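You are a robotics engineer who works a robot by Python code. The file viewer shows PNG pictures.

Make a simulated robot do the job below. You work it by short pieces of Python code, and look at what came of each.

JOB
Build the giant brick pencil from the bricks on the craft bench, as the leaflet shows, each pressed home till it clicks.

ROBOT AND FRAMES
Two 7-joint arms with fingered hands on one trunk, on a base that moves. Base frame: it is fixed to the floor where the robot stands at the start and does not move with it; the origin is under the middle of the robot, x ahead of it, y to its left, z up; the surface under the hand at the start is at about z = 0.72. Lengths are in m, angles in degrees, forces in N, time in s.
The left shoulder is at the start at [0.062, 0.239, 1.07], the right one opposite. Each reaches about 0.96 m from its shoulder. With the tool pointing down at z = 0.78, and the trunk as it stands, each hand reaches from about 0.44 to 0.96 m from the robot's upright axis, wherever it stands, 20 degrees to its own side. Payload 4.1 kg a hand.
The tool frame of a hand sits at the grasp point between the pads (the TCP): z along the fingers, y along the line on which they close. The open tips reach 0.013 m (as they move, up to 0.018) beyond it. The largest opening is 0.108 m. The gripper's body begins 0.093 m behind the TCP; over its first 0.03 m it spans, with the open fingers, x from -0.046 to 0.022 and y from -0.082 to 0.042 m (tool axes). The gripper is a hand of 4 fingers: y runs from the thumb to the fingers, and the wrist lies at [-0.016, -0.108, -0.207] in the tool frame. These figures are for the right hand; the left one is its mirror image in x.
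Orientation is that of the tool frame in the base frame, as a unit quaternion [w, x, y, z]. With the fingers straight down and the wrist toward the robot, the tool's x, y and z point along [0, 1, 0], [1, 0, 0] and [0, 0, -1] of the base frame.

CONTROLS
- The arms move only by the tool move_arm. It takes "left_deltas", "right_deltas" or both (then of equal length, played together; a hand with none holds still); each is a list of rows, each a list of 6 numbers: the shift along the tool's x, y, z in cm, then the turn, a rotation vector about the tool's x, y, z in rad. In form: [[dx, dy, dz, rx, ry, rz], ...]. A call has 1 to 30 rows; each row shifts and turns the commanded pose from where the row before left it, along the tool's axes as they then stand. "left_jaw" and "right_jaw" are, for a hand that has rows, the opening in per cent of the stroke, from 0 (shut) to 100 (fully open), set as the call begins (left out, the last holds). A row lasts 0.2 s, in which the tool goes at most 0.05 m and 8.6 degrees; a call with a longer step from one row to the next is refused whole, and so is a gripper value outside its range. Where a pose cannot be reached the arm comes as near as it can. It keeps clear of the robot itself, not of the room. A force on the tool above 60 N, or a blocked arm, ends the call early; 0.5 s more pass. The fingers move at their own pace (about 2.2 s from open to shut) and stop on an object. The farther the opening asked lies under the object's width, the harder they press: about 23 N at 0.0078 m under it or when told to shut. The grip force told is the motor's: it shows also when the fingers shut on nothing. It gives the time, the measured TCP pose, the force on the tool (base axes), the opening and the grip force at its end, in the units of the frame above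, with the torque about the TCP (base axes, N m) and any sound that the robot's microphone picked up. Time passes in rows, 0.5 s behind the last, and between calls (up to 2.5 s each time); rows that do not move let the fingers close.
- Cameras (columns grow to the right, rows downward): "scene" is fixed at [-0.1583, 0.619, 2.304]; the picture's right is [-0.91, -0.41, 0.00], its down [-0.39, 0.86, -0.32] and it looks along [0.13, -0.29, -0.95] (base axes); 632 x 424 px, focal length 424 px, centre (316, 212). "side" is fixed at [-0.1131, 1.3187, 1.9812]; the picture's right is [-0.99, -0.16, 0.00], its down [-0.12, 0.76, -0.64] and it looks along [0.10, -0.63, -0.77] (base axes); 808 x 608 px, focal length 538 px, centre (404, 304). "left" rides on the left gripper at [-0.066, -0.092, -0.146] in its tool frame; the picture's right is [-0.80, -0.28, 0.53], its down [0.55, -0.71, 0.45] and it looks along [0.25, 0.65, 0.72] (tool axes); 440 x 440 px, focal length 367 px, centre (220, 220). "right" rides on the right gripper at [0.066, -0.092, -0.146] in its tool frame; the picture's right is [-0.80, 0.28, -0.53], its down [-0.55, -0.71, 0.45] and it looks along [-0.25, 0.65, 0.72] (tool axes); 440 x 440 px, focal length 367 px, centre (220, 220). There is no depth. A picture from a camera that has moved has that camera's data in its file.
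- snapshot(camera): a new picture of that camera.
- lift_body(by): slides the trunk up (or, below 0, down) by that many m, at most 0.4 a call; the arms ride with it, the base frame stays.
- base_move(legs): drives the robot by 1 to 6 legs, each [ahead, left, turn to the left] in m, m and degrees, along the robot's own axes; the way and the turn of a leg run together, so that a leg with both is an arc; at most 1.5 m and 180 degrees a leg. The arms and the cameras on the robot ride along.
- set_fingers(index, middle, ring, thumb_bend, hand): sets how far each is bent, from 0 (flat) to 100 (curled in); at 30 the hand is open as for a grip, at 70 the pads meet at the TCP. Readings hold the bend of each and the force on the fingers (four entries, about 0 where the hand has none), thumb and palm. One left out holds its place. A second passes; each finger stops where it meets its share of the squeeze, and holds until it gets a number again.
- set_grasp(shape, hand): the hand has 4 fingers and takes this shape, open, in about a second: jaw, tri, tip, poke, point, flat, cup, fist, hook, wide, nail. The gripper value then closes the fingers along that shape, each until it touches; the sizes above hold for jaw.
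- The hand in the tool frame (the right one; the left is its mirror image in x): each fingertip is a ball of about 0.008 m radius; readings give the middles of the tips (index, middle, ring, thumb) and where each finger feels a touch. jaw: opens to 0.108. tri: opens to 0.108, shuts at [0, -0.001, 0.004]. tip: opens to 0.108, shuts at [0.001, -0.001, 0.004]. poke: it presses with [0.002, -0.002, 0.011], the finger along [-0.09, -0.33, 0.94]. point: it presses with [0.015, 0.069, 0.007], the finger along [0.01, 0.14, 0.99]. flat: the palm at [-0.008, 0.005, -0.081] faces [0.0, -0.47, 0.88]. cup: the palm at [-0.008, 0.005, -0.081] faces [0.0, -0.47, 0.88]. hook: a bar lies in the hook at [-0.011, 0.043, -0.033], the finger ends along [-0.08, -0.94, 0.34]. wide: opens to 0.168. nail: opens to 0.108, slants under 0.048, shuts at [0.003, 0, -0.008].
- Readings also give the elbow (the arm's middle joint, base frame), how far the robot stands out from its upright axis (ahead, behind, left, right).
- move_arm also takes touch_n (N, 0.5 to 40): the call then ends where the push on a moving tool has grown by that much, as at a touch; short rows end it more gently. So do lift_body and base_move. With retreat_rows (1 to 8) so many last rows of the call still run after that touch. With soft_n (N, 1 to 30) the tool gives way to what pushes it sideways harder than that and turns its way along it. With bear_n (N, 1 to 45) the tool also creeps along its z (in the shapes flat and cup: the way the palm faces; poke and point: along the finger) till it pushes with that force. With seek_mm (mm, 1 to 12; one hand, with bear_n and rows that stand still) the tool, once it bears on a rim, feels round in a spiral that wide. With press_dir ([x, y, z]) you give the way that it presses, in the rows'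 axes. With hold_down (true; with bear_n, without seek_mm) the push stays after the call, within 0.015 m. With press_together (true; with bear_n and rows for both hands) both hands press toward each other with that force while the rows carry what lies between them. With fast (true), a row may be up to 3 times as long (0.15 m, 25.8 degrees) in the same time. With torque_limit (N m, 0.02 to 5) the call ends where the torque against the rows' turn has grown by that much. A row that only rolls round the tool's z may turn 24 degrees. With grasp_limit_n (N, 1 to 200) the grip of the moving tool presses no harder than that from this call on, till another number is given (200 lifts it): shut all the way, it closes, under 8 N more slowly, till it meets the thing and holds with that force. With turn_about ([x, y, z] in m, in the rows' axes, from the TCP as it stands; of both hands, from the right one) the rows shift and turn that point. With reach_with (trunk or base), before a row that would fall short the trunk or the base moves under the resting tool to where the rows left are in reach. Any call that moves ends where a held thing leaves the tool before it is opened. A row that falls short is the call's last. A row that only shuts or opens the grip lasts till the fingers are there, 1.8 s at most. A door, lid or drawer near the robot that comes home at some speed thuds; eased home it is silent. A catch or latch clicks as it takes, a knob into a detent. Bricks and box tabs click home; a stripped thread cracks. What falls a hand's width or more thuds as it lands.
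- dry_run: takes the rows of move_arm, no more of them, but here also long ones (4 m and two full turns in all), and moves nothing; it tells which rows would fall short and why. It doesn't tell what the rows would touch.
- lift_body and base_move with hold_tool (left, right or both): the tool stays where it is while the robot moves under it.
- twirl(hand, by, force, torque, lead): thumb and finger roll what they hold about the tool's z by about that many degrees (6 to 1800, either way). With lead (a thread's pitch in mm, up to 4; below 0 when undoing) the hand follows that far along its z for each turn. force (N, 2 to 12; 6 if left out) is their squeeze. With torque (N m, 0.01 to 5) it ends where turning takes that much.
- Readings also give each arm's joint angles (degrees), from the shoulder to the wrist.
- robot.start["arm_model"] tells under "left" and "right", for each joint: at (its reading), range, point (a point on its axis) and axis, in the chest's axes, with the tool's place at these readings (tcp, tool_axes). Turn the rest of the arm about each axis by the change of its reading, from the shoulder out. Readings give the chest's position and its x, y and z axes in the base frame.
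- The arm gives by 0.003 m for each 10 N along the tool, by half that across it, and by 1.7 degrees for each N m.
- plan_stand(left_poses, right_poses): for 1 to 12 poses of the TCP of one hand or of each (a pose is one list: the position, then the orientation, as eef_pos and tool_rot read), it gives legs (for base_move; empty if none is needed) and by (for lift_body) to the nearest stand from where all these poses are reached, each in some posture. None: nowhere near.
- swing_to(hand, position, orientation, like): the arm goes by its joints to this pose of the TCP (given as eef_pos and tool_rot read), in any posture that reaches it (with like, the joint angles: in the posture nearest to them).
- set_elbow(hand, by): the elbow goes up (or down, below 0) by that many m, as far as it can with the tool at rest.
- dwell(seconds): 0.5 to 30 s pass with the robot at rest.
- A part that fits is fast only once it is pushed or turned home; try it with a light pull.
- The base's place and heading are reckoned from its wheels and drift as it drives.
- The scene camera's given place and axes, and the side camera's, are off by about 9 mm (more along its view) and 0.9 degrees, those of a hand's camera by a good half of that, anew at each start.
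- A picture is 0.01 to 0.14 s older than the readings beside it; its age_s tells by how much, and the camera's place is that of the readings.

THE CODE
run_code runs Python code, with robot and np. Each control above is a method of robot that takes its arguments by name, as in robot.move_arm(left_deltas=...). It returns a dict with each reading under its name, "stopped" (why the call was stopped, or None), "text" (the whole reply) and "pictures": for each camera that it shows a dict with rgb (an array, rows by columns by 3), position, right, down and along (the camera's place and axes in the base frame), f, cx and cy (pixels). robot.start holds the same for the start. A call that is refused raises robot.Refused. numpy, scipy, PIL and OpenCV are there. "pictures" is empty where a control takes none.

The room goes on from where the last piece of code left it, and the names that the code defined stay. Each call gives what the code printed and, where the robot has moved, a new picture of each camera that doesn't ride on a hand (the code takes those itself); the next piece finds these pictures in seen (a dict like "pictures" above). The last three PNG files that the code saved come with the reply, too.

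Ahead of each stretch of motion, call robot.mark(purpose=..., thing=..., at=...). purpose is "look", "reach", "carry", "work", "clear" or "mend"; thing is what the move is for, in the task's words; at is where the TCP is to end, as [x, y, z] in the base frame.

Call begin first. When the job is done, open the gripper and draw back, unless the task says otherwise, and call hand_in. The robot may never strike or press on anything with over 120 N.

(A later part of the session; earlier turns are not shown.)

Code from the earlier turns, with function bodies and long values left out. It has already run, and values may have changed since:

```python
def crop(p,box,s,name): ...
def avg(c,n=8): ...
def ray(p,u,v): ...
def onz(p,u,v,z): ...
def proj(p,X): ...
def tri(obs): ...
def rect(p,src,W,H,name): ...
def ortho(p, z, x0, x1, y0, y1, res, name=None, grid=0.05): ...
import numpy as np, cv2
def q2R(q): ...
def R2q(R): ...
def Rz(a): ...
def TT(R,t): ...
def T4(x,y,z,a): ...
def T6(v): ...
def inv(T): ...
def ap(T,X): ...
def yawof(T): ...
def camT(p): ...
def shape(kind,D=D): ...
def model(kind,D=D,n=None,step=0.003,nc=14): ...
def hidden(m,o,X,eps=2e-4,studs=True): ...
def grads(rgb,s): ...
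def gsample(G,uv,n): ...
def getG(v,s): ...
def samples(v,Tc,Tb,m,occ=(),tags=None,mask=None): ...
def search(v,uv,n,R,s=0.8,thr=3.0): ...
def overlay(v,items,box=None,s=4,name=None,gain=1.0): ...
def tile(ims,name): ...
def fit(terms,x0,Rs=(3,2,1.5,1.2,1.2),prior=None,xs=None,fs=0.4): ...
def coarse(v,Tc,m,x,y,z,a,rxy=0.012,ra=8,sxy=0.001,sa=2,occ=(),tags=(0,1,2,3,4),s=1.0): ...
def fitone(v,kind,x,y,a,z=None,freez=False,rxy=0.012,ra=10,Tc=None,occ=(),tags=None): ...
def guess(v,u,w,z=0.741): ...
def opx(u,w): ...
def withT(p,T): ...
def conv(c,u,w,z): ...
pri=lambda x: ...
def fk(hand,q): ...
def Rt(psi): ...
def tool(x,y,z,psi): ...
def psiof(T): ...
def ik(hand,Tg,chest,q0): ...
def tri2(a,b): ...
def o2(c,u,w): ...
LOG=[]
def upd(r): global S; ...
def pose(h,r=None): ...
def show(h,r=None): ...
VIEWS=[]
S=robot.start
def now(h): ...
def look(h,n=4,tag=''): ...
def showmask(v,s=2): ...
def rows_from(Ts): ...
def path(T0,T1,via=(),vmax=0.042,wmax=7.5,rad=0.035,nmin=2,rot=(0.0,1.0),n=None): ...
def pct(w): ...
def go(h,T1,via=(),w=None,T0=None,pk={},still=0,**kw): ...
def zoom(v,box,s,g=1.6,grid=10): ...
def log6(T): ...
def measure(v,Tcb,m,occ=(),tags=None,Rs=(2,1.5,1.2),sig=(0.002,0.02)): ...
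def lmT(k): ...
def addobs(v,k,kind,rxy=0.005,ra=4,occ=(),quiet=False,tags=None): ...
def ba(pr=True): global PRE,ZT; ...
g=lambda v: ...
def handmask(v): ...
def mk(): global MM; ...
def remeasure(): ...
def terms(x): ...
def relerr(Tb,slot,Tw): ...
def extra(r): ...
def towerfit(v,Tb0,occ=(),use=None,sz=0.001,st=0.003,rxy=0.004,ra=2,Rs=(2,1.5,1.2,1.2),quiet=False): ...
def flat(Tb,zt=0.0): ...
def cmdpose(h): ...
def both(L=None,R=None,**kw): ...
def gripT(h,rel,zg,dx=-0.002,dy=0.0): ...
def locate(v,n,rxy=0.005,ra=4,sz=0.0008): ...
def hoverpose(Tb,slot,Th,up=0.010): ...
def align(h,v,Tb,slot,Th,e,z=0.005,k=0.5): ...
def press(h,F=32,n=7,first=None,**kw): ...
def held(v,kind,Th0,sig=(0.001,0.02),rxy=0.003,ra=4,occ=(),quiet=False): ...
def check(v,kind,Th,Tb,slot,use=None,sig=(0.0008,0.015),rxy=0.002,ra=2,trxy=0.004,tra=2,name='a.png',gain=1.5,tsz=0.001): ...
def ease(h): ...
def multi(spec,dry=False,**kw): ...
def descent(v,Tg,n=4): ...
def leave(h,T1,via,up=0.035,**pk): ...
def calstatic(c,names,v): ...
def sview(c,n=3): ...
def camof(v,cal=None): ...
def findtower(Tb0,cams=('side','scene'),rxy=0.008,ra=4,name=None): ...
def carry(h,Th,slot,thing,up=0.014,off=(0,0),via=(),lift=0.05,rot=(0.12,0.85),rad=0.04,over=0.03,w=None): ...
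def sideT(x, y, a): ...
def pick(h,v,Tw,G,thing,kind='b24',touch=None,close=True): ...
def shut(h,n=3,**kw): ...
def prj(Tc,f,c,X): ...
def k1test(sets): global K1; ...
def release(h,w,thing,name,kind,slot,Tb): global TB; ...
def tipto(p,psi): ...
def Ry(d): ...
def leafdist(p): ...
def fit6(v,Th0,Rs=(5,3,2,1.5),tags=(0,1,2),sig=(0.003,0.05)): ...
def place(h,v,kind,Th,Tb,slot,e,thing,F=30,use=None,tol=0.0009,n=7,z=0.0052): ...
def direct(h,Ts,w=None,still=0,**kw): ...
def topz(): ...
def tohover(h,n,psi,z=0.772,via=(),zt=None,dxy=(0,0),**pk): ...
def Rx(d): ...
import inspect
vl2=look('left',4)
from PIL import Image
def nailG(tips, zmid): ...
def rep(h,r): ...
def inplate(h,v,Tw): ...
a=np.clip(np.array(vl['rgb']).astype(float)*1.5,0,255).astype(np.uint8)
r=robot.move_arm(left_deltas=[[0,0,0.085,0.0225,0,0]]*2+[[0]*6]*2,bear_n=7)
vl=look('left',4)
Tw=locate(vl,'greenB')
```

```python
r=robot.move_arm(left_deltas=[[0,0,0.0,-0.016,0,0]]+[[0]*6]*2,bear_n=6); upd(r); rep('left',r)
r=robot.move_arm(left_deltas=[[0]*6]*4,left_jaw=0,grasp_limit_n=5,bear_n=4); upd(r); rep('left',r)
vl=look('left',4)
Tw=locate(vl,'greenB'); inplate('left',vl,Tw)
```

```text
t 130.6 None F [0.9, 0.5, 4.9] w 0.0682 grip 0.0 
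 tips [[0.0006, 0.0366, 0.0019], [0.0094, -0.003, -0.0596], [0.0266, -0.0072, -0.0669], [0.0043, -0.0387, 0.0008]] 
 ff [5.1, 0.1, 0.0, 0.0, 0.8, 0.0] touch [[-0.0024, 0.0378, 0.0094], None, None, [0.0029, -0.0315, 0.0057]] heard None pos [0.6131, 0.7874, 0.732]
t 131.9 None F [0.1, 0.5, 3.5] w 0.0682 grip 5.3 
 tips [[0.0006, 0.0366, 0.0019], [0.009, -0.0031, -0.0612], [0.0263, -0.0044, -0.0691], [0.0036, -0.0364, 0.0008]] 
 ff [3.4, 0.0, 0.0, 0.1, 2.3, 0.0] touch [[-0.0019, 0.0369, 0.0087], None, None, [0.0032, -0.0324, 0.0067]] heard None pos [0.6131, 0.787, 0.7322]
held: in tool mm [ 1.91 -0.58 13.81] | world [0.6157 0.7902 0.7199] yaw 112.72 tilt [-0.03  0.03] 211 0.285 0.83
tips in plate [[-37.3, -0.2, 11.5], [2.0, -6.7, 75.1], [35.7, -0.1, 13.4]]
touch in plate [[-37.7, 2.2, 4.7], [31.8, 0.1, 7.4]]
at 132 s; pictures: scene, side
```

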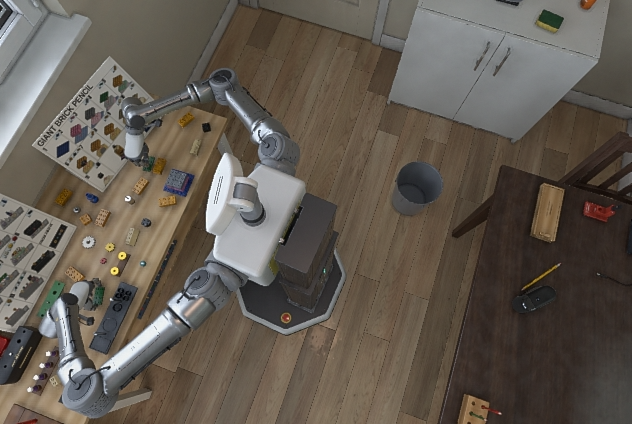

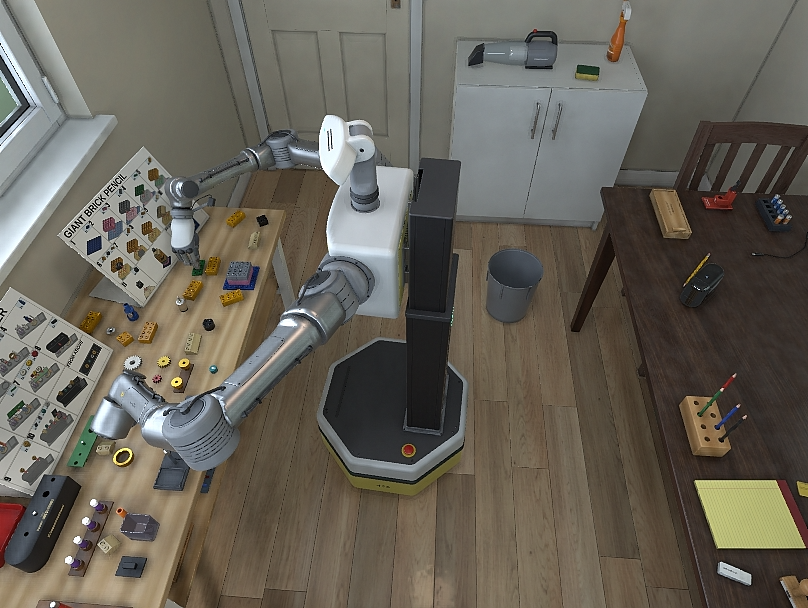

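```python
robot.mark(purpose='carry',thing='green 2x4 plate',at=[0.613,0.787,0.742])
r=robot.move_arm(left_deltas=[[0,0,-0.4,0,0,0],[0,0,-0.5,0,0,0]]); upd(r); rep('left',r)
vl=look('left',4)
a=np.clip(np.array(vl['rgb']).astype(float)*1.5,0,255).astype(np.uint8)
Image.fromarray(a[200:420,140:320]).resize((900,1100),Image.LANCZOS).save('l.png')
```

```text
t 133.1 stopped in row 2 (left hand): the held thing left the tool; the commanded pose is now the measured one F [0.3, -0.7, -0.7] w 0.0565 grip 0.2 
 tips [[-0.0002, 0.0336, -0.0051], [0.0095, -0.0037, -0.0508], [0.0273, -0.0078, -0.0595], [0.003, -0.0369, -0.0036]] 
 ff [0.1, 0.0, 0.1, 0.0, 0.0, 0.0] touch None heard None pos [0.6119, 0.787, 0.7397]
at 134 s; pictures: scene, side, l.png
```

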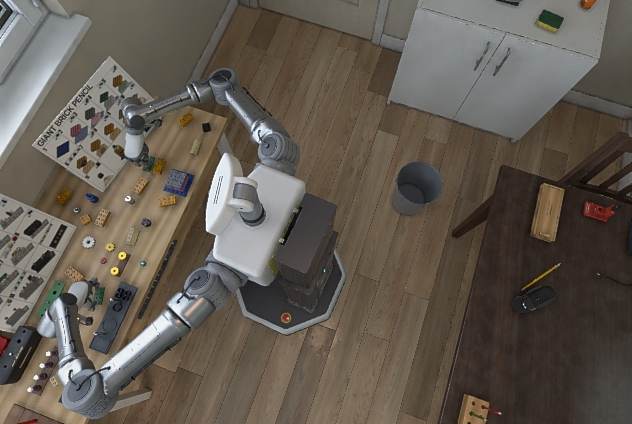

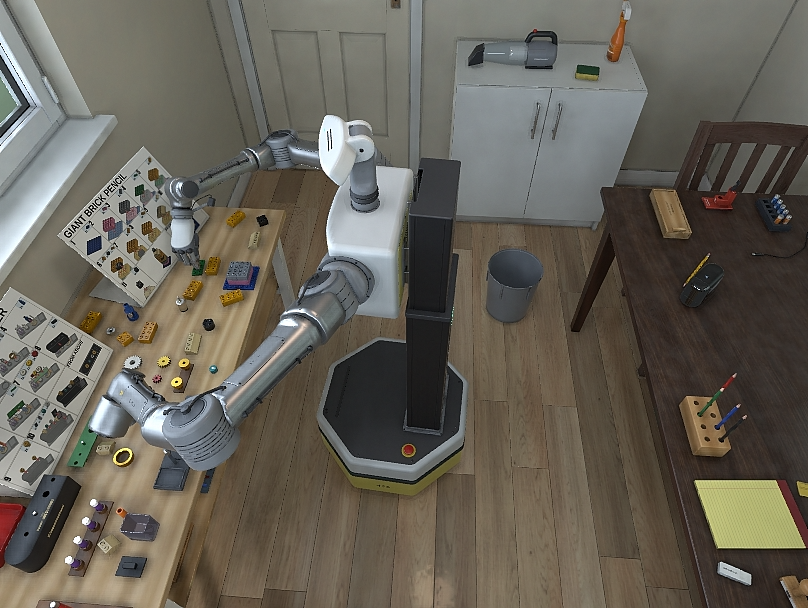

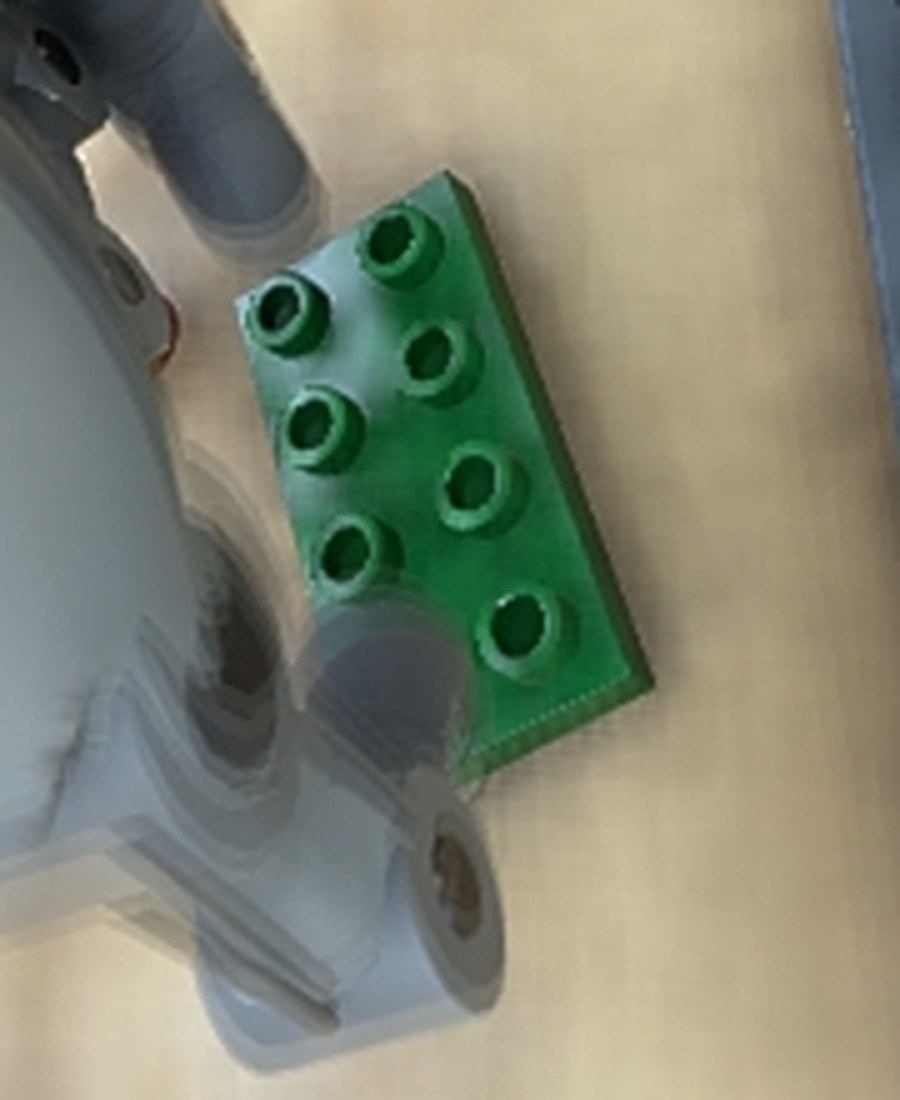

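```python
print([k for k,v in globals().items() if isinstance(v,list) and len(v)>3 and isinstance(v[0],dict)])
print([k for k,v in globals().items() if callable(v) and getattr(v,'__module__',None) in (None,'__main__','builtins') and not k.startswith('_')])
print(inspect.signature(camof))
c=camof(vl2); print(type(c), c if not isinstance(c,dict) else c.keys())
```

```text
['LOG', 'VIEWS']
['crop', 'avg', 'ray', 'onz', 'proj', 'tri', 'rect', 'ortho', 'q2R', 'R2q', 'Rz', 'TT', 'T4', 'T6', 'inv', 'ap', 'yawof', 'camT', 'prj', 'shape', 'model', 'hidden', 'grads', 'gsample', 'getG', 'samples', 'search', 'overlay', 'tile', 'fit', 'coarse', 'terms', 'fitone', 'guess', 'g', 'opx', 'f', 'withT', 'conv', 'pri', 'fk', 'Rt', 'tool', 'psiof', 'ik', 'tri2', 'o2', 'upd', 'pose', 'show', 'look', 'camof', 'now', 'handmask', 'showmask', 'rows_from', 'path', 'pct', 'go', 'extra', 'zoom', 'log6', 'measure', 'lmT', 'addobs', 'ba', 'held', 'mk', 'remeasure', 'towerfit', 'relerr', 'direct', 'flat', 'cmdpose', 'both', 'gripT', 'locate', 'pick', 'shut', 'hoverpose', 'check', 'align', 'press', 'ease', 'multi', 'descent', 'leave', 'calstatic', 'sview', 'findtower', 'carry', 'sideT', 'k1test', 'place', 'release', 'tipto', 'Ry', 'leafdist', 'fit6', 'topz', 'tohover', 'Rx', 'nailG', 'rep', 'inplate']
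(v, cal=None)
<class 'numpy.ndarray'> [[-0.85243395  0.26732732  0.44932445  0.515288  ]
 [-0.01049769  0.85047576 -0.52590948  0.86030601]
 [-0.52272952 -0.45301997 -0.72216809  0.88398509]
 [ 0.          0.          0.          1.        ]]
at 134 s; pictures: none, as the robot has not moved
```

```python
for i,v in enumerate(VIEWS):
    if v['hand']=='left': print(i,v['id'],v['tag'],np.round(v['tl'][:3,3],3),round(psiof(v['tl']),1))
```

```text
0 0 start [0.403 0.542 0.94 ] -0.0
2 2 stand [0.47  0.914 0.938] 0.3
18 18 hover pinkB [0.7   0.535 0.778] -62.3
20 20 grip [0.693 0.535 0.74 ] -62.8
21 21 hover place pinkB [0.58  0.255 0.768] 6.9
22 22 near place pinkB [0.571 0.278 0.754] 6.7
23 23 aligned pinkB [0.572 0.273 0.751] 6.8
24 24 pressed pinkB [0.572 0.273 0.743] 6.7
27 27 hover greenB [0.612 0.79  0.771] -67.6
59 59 nail [0.612 0.791 0.77 ] -67.5
61 61 nail64 [0.612 0.791 0.771] -67.5
62 62 near greenB [0.614 0.788 0.736] -69.5
63 63  [0.614 0.788 0.736] -69.5
64 64  [0.614 0.789 0.734] -64.8
65 65  [0.613 0.788 0.732] -65.0
66 66  [0.613 0.789 0.731] -64.9
67 67  [0.614 0.787 0.733] -64.8
68 68  [0.614 0.789 0.734] -64.8
69 69  [0.614 0.788 0.74 ] -64.9
at 134 s; pictures: none, as the robot has not moved
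```

```python
def gi(v,g=1.5,s=2):
    return Image.fromarray(np.clip(np.array(v['rgb']).astype(float)*g,0,255).astype(np.uint8)).resize((440*s,440*s),Image.LANCZOS)
im=Image.new('RGB',(1760,880)); im.paste(gi(VIEWS[27]),(0,0)); im.paste(gi(VIEWS[59]),(880,0)); im.save('a.png')
im=Image.new('RGB',(1760,880)); im.paste(gi(VIEWS[2]),(0,0)); im.paste(gi(VIEWS[63]),(880,0)); im.save('b.png')
```

```text
at 134 s; pictures: a.png, b.png
```

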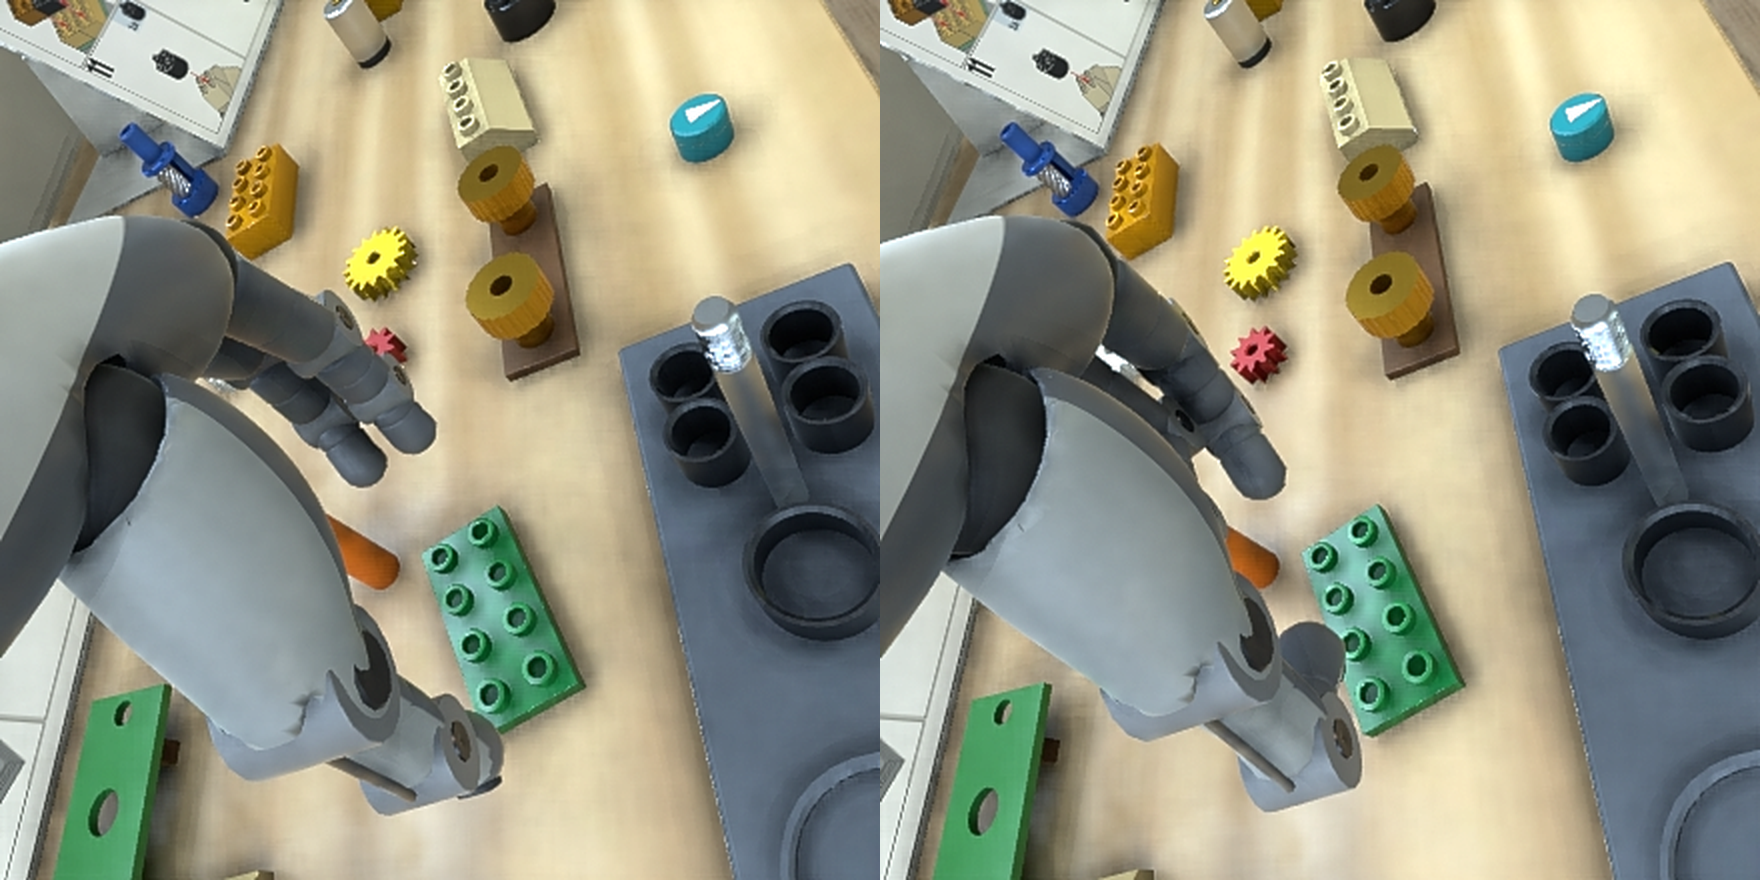

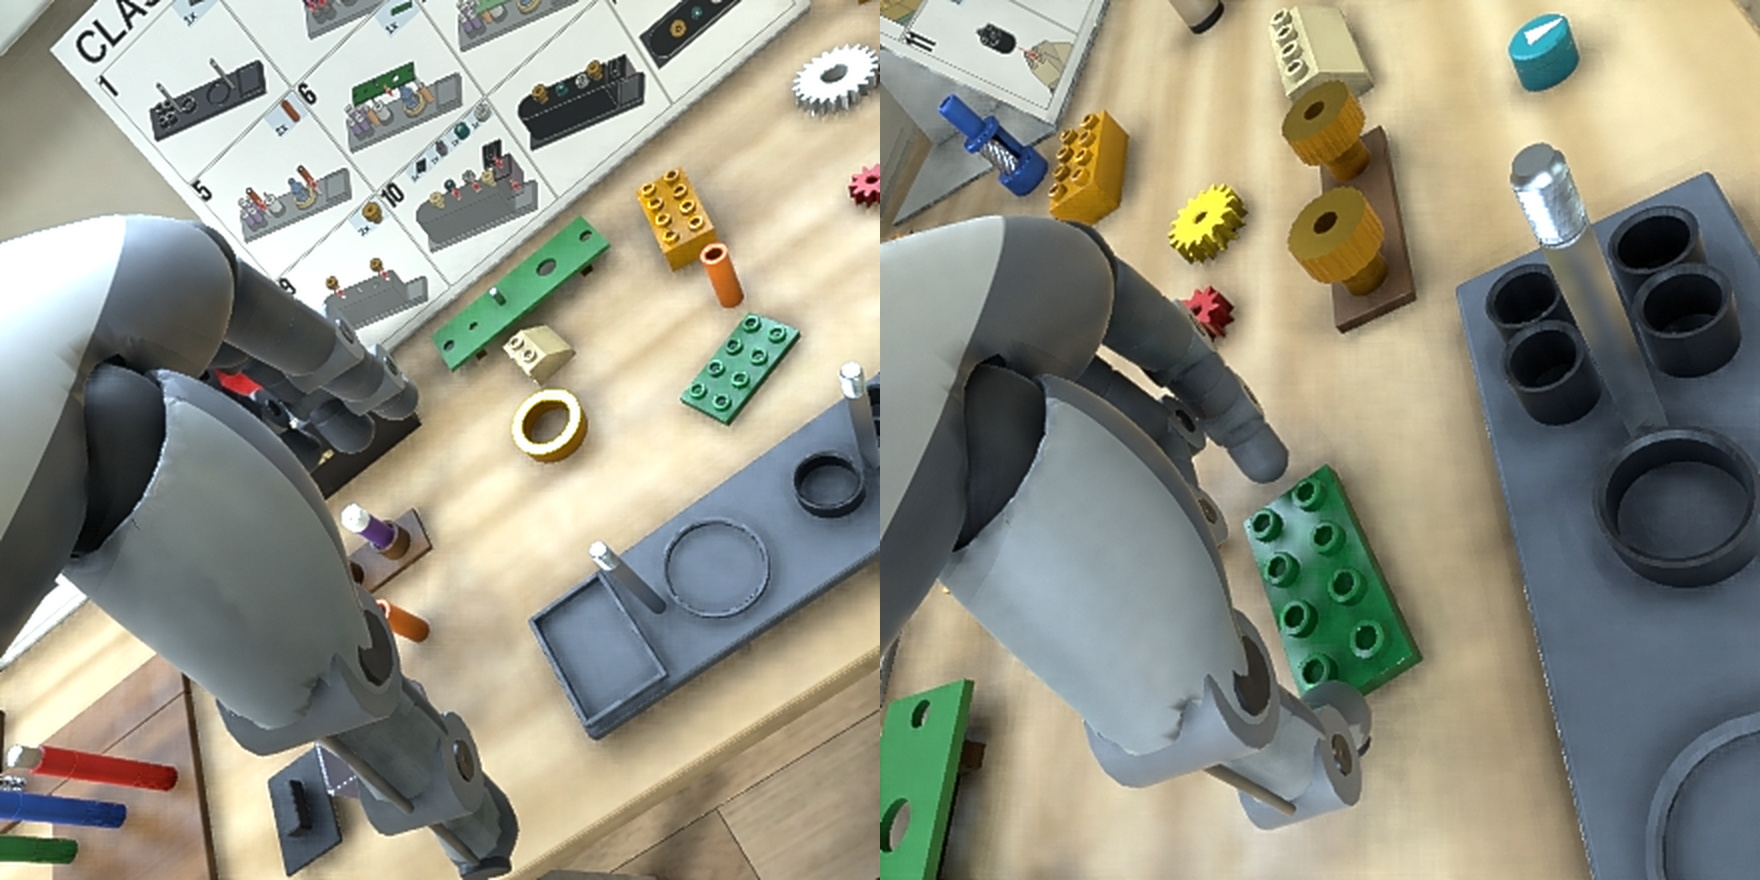

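```python
def vray(v,u,w):
    T=camof(v); d=T[:3,:3]@np.array([(u-v['cx'])/v['f'],(w-v['cy'])/v['f'],1.0]); return T[:3,3],d/np.linalg.norm(d)
def vtri(obs):
    A=np.zeros((3,3));b=np.zeros(3)
    for v,u,w in obs:
        o,d=vray(v,u,w); P=np.eye(3)-np.outer(d,d); A+=P;b+=P@o
    return np.linalg.solve(A,b)
def vz(v,u,w,z):
    o,d=vray(v,u,w); return o+d*(z-o[2])/d[2]
V=VIEWS
print('rod top',vtri([(V[2],852/2,370/2),(V[27],715/2,311/2),(V[63],(1536-880)/2,160/2)]))
print('tube base',vz(V[27],381/2,571/2,0.72),vz(V[2],731/2,296/2,0.72),'top',vz(V[2],714/2,254/2,0.763))
print('cup2 top',vtri([(V[27],698/2,428/2),(V[63],(1545-880)/2,355/2)]),vz(V[27],698/2,428/2,0.742))
print('big cup',vtri([(V[2],828/2,478/2),(V[27],820/2,563/2),(V[63],(1680-880)/2,493/2)]))
print('dark base edge',vz(V[27],620/2,352/2,0.728),vz(V[27],730/2,870/2,0.728))
print('plate',np.round(Tw[:3,3],4),yawof(Tw))
Tg=tool(0.6147,0.7896,0.724,-157.5)
T0=now('left')
Ts=path(T0,Tg,via=[(0.614,0.79,0.76)])
print(robot.dry_run(left_deltas=rows_from('left',Ts) if False else rows_from(T0,Ts))['text'])
```

```text
rod top [0.52535069 0.77209813 0.81096991]
tube base [0.66208001 0.76702799 0.72      ] [0.66098512 0.76587728 0.72      ] top [0.65773012 0.76694365 0.763     ]
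cup2 top [0.54250884 0.75481968 0.74449642] [0.543728   0.75332567 0.742     ]
big cup [0.52258578 0.79453911 0.74215511]
dark base edge [0.5664589  0.70979668 0.728     ] [0.55462003 0.85585682 0.728     ]
plate [0.6157 0.7902 0.7199] 112.72258250384083
Traceback (most recent call last):
  File "code85", line 20, in <module>
    print(robot.dry_run(left_deltas=rows_from('left',Ts) if False else rows_from(T0,Ts))['text'])
                                                                       ~~~~~~~~~^^^^^^^
TypeError: rows_from() takes 1 positional argument but 2 were given
at 135 s; pictures: none, as the robot has not moved
```

```python
Ts=path(T0,Tg,via=[(0.614,0.79,0.76)])
print(len(Ts), np.round(Ts[0][:3,3],4), np.round(Ts[-1][:3,3],4))
print(robot.dry_run(left_deltas=rows_from(Ts))['text'])
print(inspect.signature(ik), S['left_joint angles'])
am=robot.start['arm_model']['left']
print(am if not isinstance(am,dict) else {k:(v if k in('tcp',) else v) for k,v in am.items()})
```

```text
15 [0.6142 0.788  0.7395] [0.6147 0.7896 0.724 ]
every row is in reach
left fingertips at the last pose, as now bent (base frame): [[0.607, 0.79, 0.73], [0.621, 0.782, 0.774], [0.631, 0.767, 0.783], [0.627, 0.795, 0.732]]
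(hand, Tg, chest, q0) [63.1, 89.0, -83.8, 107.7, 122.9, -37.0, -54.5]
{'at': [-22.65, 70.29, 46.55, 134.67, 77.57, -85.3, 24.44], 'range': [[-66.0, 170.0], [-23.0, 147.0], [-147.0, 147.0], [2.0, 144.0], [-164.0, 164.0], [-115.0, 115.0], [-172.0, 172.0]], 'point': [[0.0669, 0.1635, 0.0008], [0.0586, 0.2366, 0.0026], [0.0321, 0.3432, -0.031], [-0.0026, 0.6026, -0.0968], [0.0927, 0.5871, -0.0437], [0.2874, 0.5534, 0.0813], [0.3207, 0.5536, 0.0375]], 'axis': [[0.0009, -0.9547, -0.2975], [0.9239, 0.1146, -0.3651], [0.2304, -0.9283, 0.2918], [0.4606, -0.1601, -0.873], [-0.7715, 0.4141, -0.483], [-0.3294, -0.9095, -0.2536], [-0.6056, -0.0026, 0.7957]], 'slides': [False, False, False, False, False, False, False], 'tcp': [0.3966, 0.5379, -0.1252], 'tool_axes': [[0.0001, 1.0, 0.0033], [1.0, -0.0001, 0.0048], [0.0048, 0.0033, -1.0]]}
at 135 s; pictures: scene, side
```

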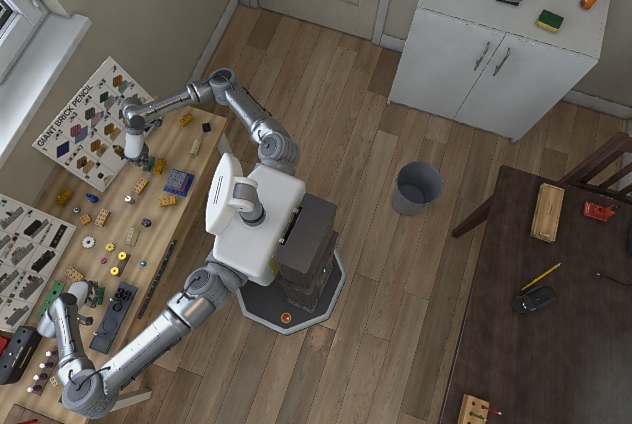

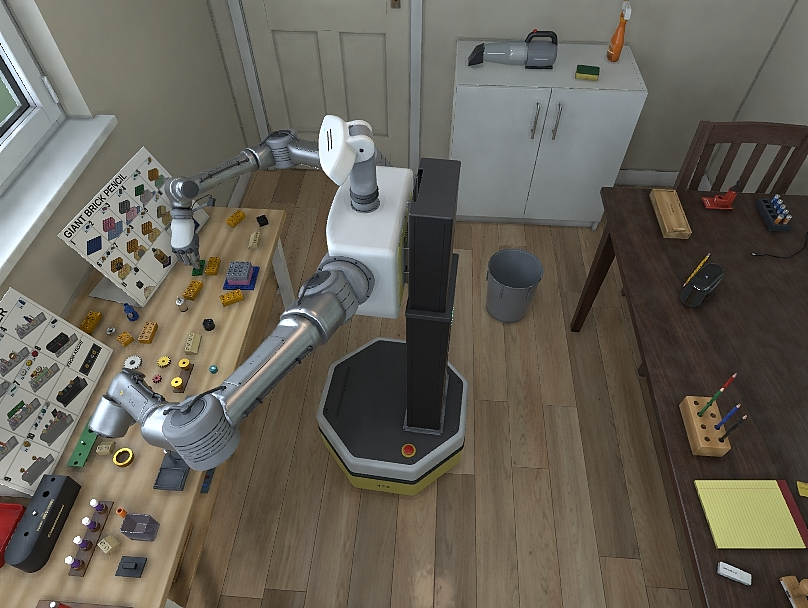

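```python
Tg=tool(0.6147,0.7896,0.739,-157.5)
robot.mark(purpose='reach',thing='green 2x4 plate',at=[0.6147,0.7896,0.723])
Ts=path(now('left'),Tg,via=[(0.6145,0.789,0.762)],rot=(0.05,0.8),n=15)
print([round(T[2,3],3) for T in Ts])
r=multi({'left':(Ts,0.043)})
rep('left',S)
vl=look('left',4,'greenB width')
Tw=locate(vl,'greenB'); inplate('left',vl,Tw)
gi(vl).save('l.png')
```

```text
[np.float64(0.74), np.float64(0.741), np.float64(0.743), np.float64(0.744), np.float64(0.746), np.float64(0.747), np.float64(0.749), np.float64(0.75), np.float64(0.752), np.float64(0.752), np.float64(0.751), np.float64(0.749), np.float64(0.748), np.float64(0.746), np.float64(0.745), np.float64(0.739)]
left rows 15 t 138.6 pos [0.6139 0.7882 0.7405] err mm [-0.8 -1.4  1.5] psi -157.28 tilt [ 0.08 -0.02] F [-0.3, -0.2, 1.1] w 0.0408 q [  67.   68.  -78.   87.  120.  -96. -128.]
stop None heard None
t 138.6 None F [-0.3, -0.2, 1.1] w 0.0408 grip 0.1 
 tips [[0.0003, 0.0287, -0.0074], [0.0095, -0.0037, -0.0508], [0.0273, -0.0078, -0.0595], [0.0007, -0.0299, -0.0084]] 
 ff [0.1, 0.1, 0.0, 0.0, 0.1, 0.0] touch None heard None pos [0.6132, 0.7898, 0.7399]
held: in tool mm [ 0.7  -0.52 21.11] | world [0.6147 0.7878 0.7194] yaw 112.56 tilt [ 0.01 -0.  ] 189 0.25 0.86
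tips in plate [[0.3, 29.3, 28.5], [-8.7, -3.1, 71.9], [0.1, -29.3, 29.5]]
at 139 s; pictures: scene, side, l.png
```

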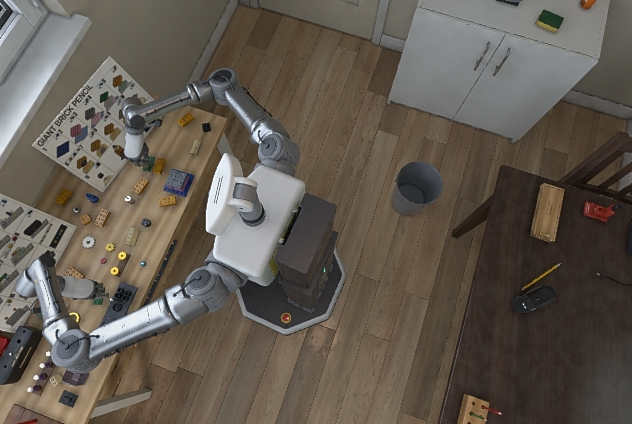

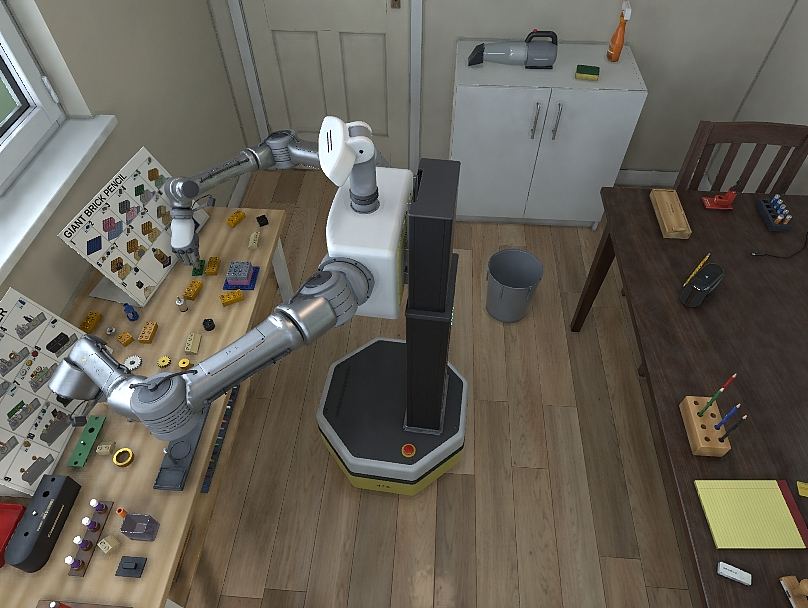

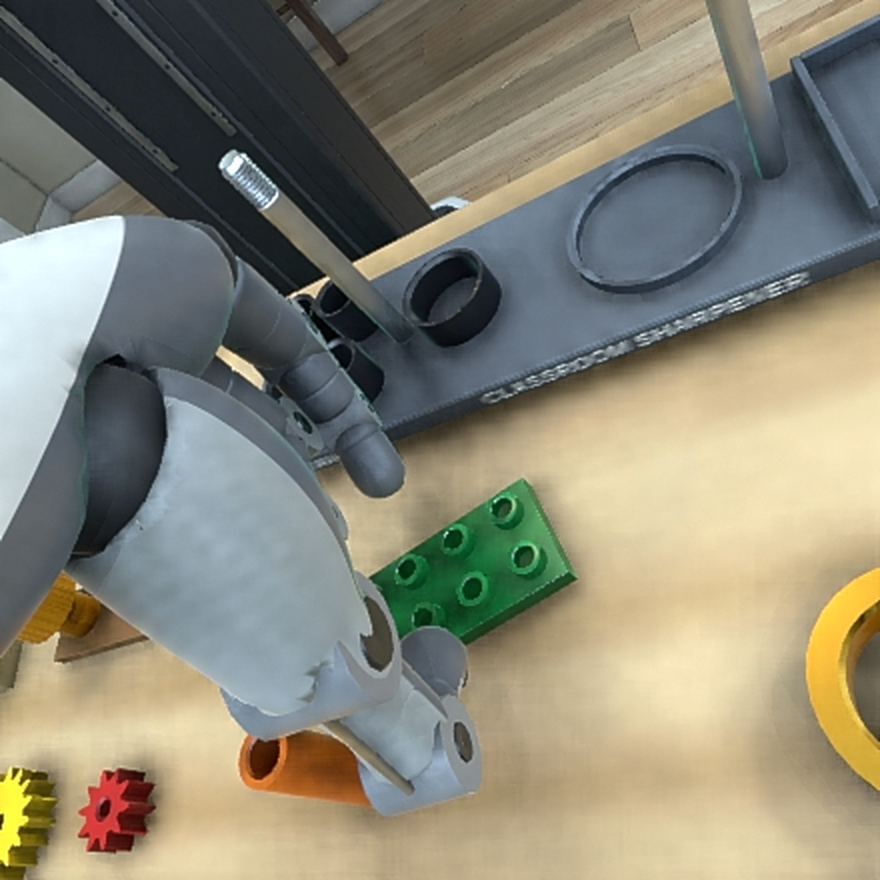

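```python
r=robot.move_arm(left_deltas=[[0,0,0.6,0,0,0],[0,0,0.6,0,0,0],[0,0,0.4,0,0,0],[0,0,0.2,0,0,0],[0,0,0.15,0,0,0],[0,0,0.15,0,0,0],[0,0,0.15,0,0,0]],touch_n=3); upd(r); rep('left',r)
vl=look('left',2); Tw=locate(vl,'greenB'); inplate('left',vl,Tw)
```

```text
t 140.3 stopped in row 6 (left hand): the force on the tool changed by as much as was asked; the commanded pose now lies on the row's line, as far along as the tool got F [0.0, 0.1, 0.0] w 0.0425 grip 0.0 
 tips [[-0.0008, 0.0287, -0.0086], [0.0095, -0.0037, -0.0508], [0.0273, -0.0078, -0.0595], [0.0007, -0.0299, -0.0084]] 
 ff [0.6, 0.1, 0.1, 0.0, 0.0, 0.0] touch [[-0.0042, 0.0273, 0.0009], None, None, None] heard None pos [0.6144, 0.788, 0.7212]
held: in tool mm [-0.3  -0.8   2.76] | world [0.6145 0.7882 0.7189] yaw 112.5 tilt [0. 0.] 185 0.259 0.85
tips in plate [[0.4, 29.5, 11.4], [-9.8, -3.0, 53.6], [-0.9, -29.1, 11.2]]
touch in plate [[3.8, 28.1, 1.9]]
at 140 s; pictures: scene, side
```

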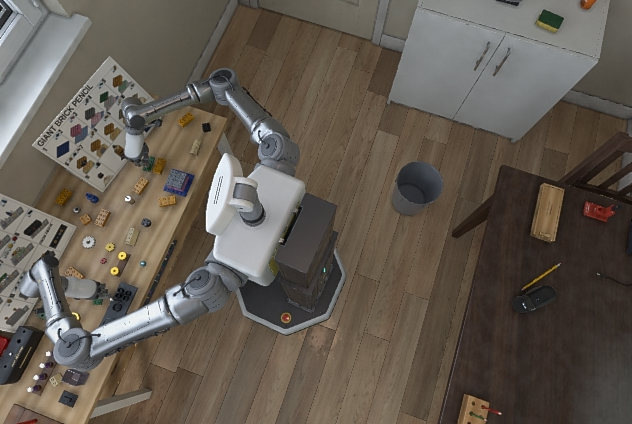

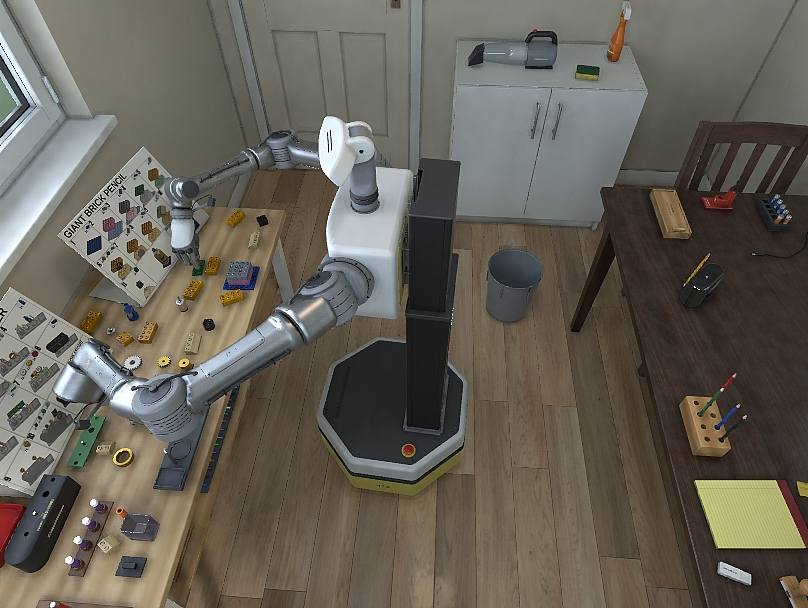

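```python
r=robot.move_arm(left_deltas=[[0]*6]*2,bear_n=3); upd(r); rep('left',r)
r=robot.move_arm(left_deltas=[[0]*6]*4,left_jaw=0,grasp_limit_n=5,bear_n=3); upd(r); rep('left',r)
vl=look('left',2); Tw=locate(vl,'greenB'); inplate('left',vl,Tw)
gi(vl).save('l.png')
```

```text
t 141.2 None F [0.8, -0.8, 2.0] w 0.043 grip 0.0 
 tips [[-0.0008, 0.0287, -0.0086], [0.0095, -0.0037, -0.0508], [0.0273, -0.0078, -0.0595], [0.0007, -0.0299, -0.0084]] 
 ff [2.1, 0.0, 0.1, 0.1, 0.6, 0.0] touch [[-0.0044, 0.0275, 0.001], None, None, [-0.004, -0.0262, 0.0014]] heard None pos [0.6144, 0.7881, 0.721]
t 143.3 None F [0.0, -0.2, 2.8] w 0.0278 grip 5.2 
 tips [[-0.0018, 0.0207, -0.0081], [0.0086, -0.0036, -0.0613], [0.0269, -0.0065, -0.0686], [0.0, -0.0205, -0.0091]] 
 ff [4.1, 0.0, 0.1, 0.0, 4.5, 0.1] touch [[-0.0014, 0.0158, -0.0044], None, None, [0.0014, -0.0161, -0.0039]] heard None pos [0.6146, 0.7882, 0.7207]
held: in tool mm [-0.38 -0.17  2.17] | world [0.6141 0.7881 0.719 ] yaw 112.4 tilt [ 0.01 -0.  ] 156 0.281 0.81
tips in plate [[1.3, 20.9, 10.3], [-8.9, -3.4, 63.5], [-0.2, -20.3, 11.3]]
touch in plate [[0.9, 16.0, 6.6], [-1.7, -15.9, 6.1]]
at 143 s; pictures: scene, side, l.png
```

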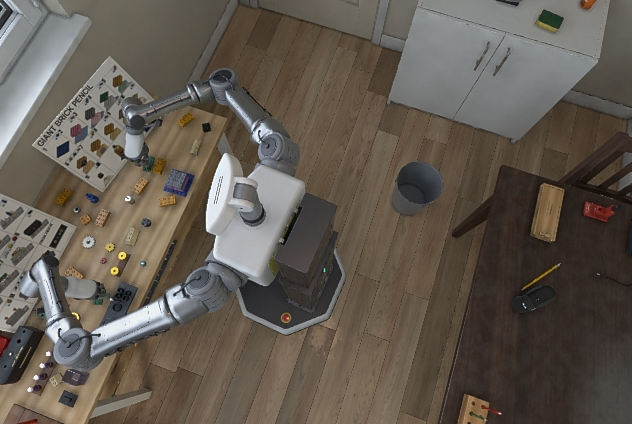

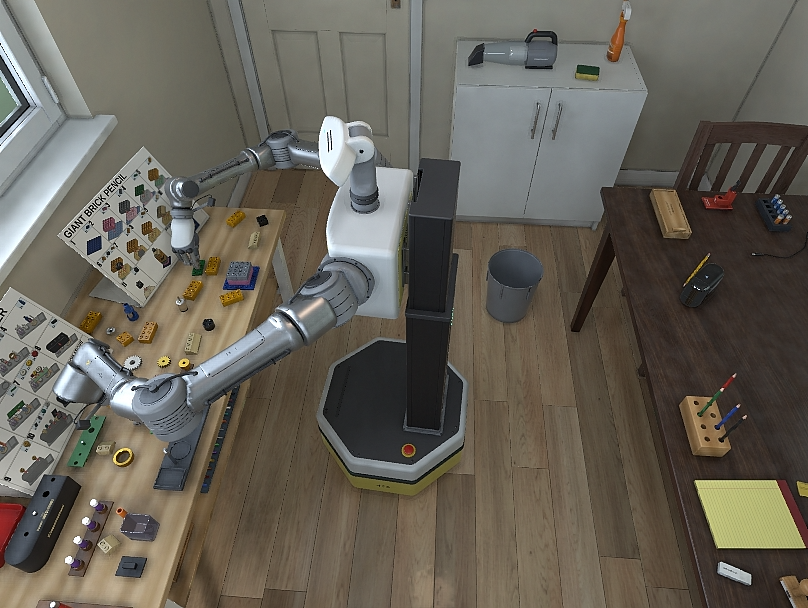

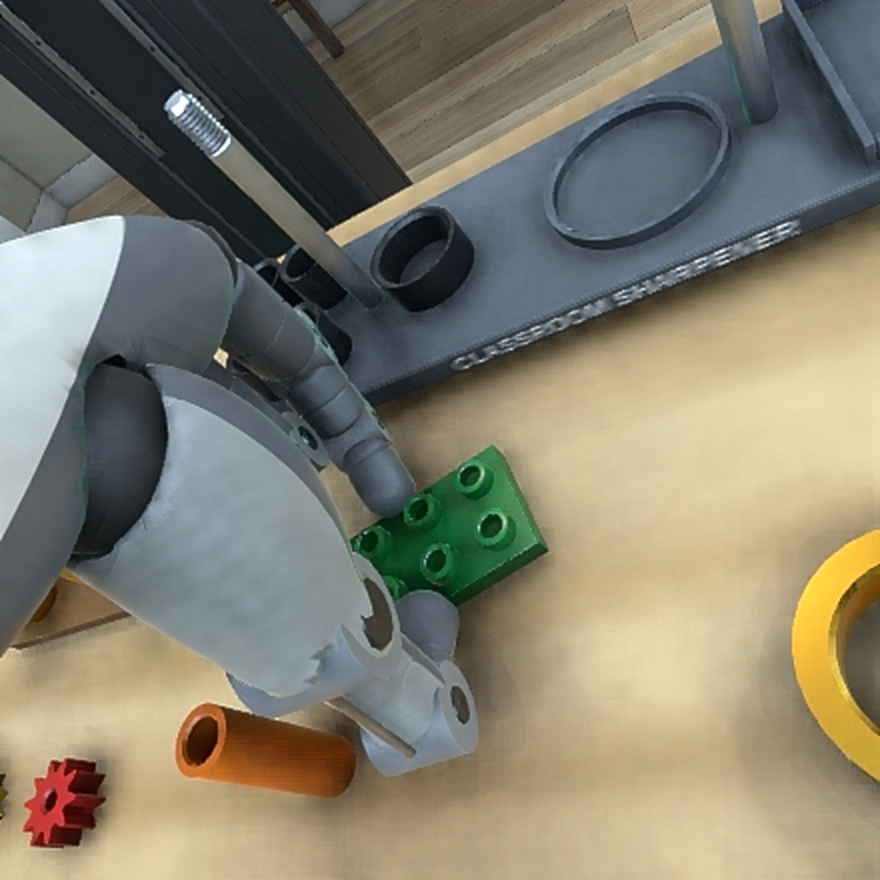

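```python
robot.mark(purpose='carry',thing='green 2x4 plate',at=[0.6146,0.788,0.737])
r=robot.move_arm(left_deltas=[[0,0,-0.5,0,0,0],[0,0,-0.8,0,0,0]]); upd(r); rep('left',r)
vl=look('left',4)
gi(vl).save('l.png')
```

```text
t 144.2 None F [0.0, 0.3, 0.5] w 0.0264 grip 5.4 
 tips [[-0.0018, 0.0207, -0.0081], [0.0094, -0.0028, -0.0621], [0.0269, -0.0065, -0.0686], [0.0004, -0.0203, -0.0095]] 
 ff [3.3, 0.0, 0.0, 0.1, 3.0, 0.0] touch [[0.0032, 0.0164, -0.0008], None, None, [0.004, -0.0152, -0.0018]] heard None pos [0.614, 0.7897, 0.7323]
at 144 s; pictures: scene, side, l.png
```

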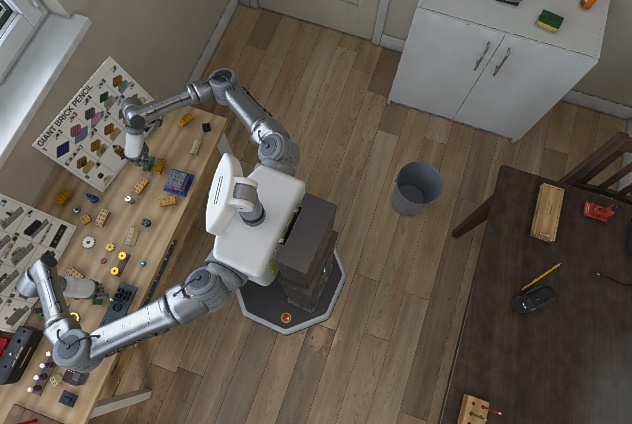

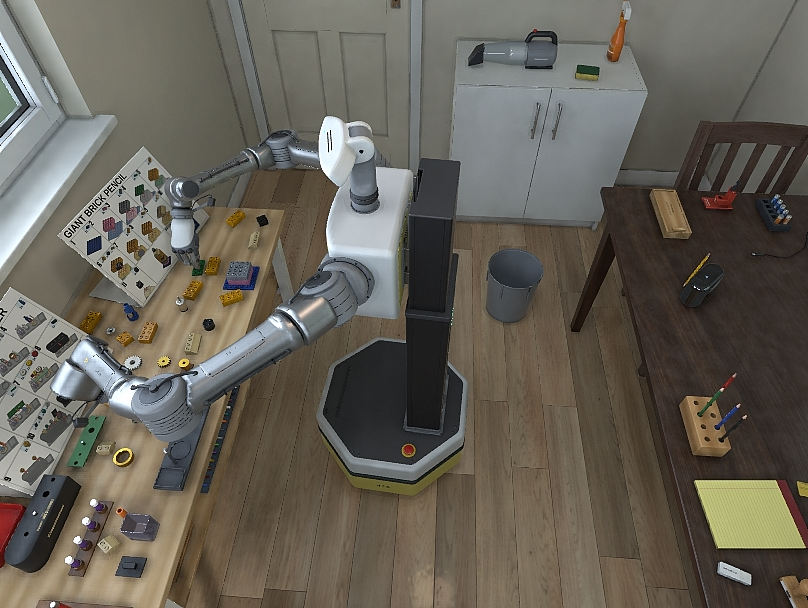

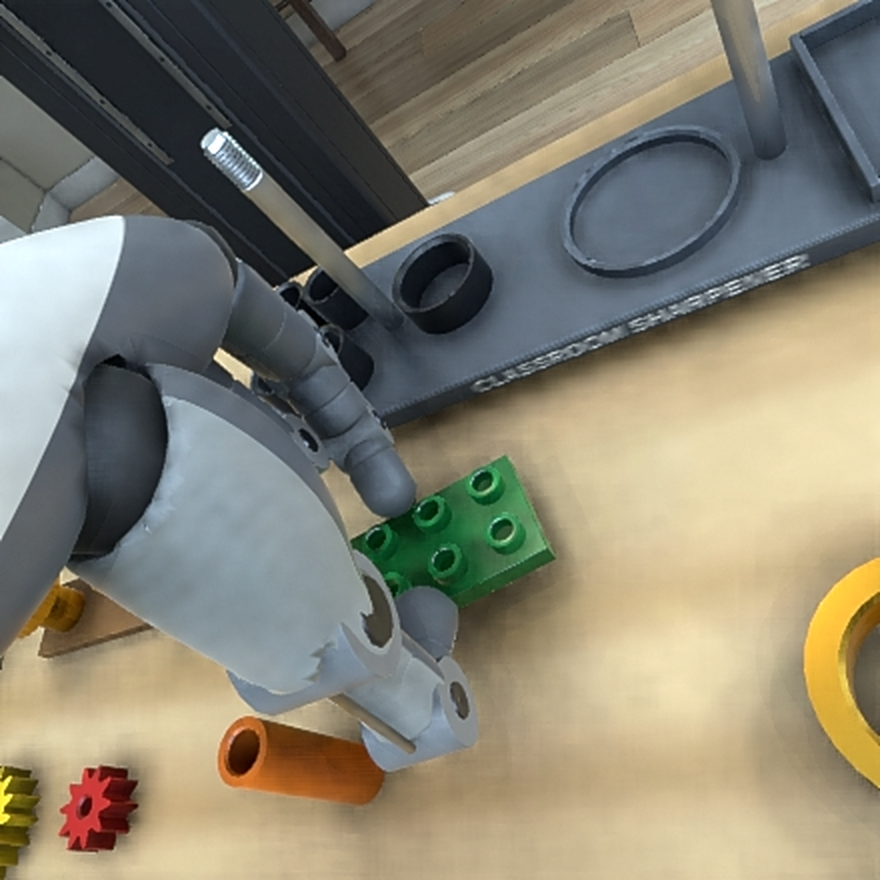

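```python
Th0=inv(VIEWS[-2]['tl'])@Tw
print(np.round(Th0,4))
Th=held(vl,'p24',Th0@T4(0,0,-0.0015,0),sig=(0.002,0.1),rxy=0.003,ra=5)
print(np.round(Th,4))
r=robot.dwell(seconds=1.0); upd(r); rep('left',r)
vl=look('left',4)
Th=held(vl,'p24',Th,sig=(0.002,0.1),rxy=0.002,ra=3)
print(np.round(Th,4))
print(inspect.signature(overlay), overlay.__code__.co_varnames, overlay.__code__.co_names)
Ti=inv(Th); print('touch in plate',np.round(ap(Ti,np.array([p for p in S['left_touch'] if p is not None]))*1000,1), np.round(ap(Ti,np.array(S['left_fingertips'])[[0,3]])*1000,1))
```

```text
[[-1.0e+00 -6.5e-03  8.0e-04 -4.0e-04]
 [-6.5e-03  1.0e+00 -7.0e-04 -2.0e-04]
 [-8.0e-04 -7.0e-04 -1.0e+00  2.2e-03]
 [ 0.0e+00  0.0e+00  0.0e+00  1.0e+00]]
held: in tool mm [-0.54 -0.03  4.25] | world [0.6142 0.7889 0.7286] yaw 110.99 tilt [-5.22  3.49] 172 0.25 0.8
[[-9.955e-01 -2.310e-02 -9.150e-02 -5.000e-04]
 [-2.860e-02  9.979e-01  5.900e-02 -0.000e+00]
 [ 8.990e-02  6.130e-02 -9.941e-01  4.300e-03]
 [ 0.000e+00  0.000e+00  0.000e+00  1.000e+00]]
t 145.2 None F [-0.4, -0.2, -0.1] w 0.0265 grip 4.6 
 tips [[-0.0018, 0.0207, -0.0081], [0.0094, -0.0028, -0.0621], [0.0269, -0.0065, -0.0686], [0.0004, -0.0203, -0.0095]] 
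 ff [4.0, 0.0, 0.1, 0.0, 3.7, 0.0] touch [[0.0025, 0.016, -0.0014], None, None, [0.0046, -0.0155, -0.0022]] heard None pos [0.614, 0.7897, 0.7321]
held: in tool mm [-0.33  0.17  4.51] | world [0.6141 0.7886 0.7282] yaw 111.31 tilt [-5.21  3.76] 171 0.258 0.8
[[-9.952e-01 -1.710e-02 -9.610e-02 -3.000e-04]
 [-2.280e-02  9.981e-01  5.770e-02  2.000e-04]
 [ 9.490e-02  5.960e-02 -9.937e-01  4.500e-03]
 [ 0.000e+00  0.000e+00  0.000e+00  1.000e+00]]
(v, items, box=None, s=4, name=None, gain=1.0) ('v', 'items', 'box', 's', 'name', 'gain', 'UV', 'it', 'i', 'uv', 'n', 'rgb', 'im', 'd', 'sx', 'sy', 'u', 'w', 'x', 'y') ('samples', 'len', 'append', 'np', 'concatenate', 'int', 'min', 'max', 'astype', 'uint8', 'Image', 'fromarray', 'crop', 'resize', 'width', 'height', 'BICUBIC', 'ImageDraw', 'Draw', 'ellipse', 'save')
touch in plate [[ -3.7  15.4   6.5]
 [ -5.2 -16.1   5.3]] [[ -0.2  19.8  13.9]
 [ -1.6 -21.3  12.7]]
at 145 s; pictures: scene, side
```

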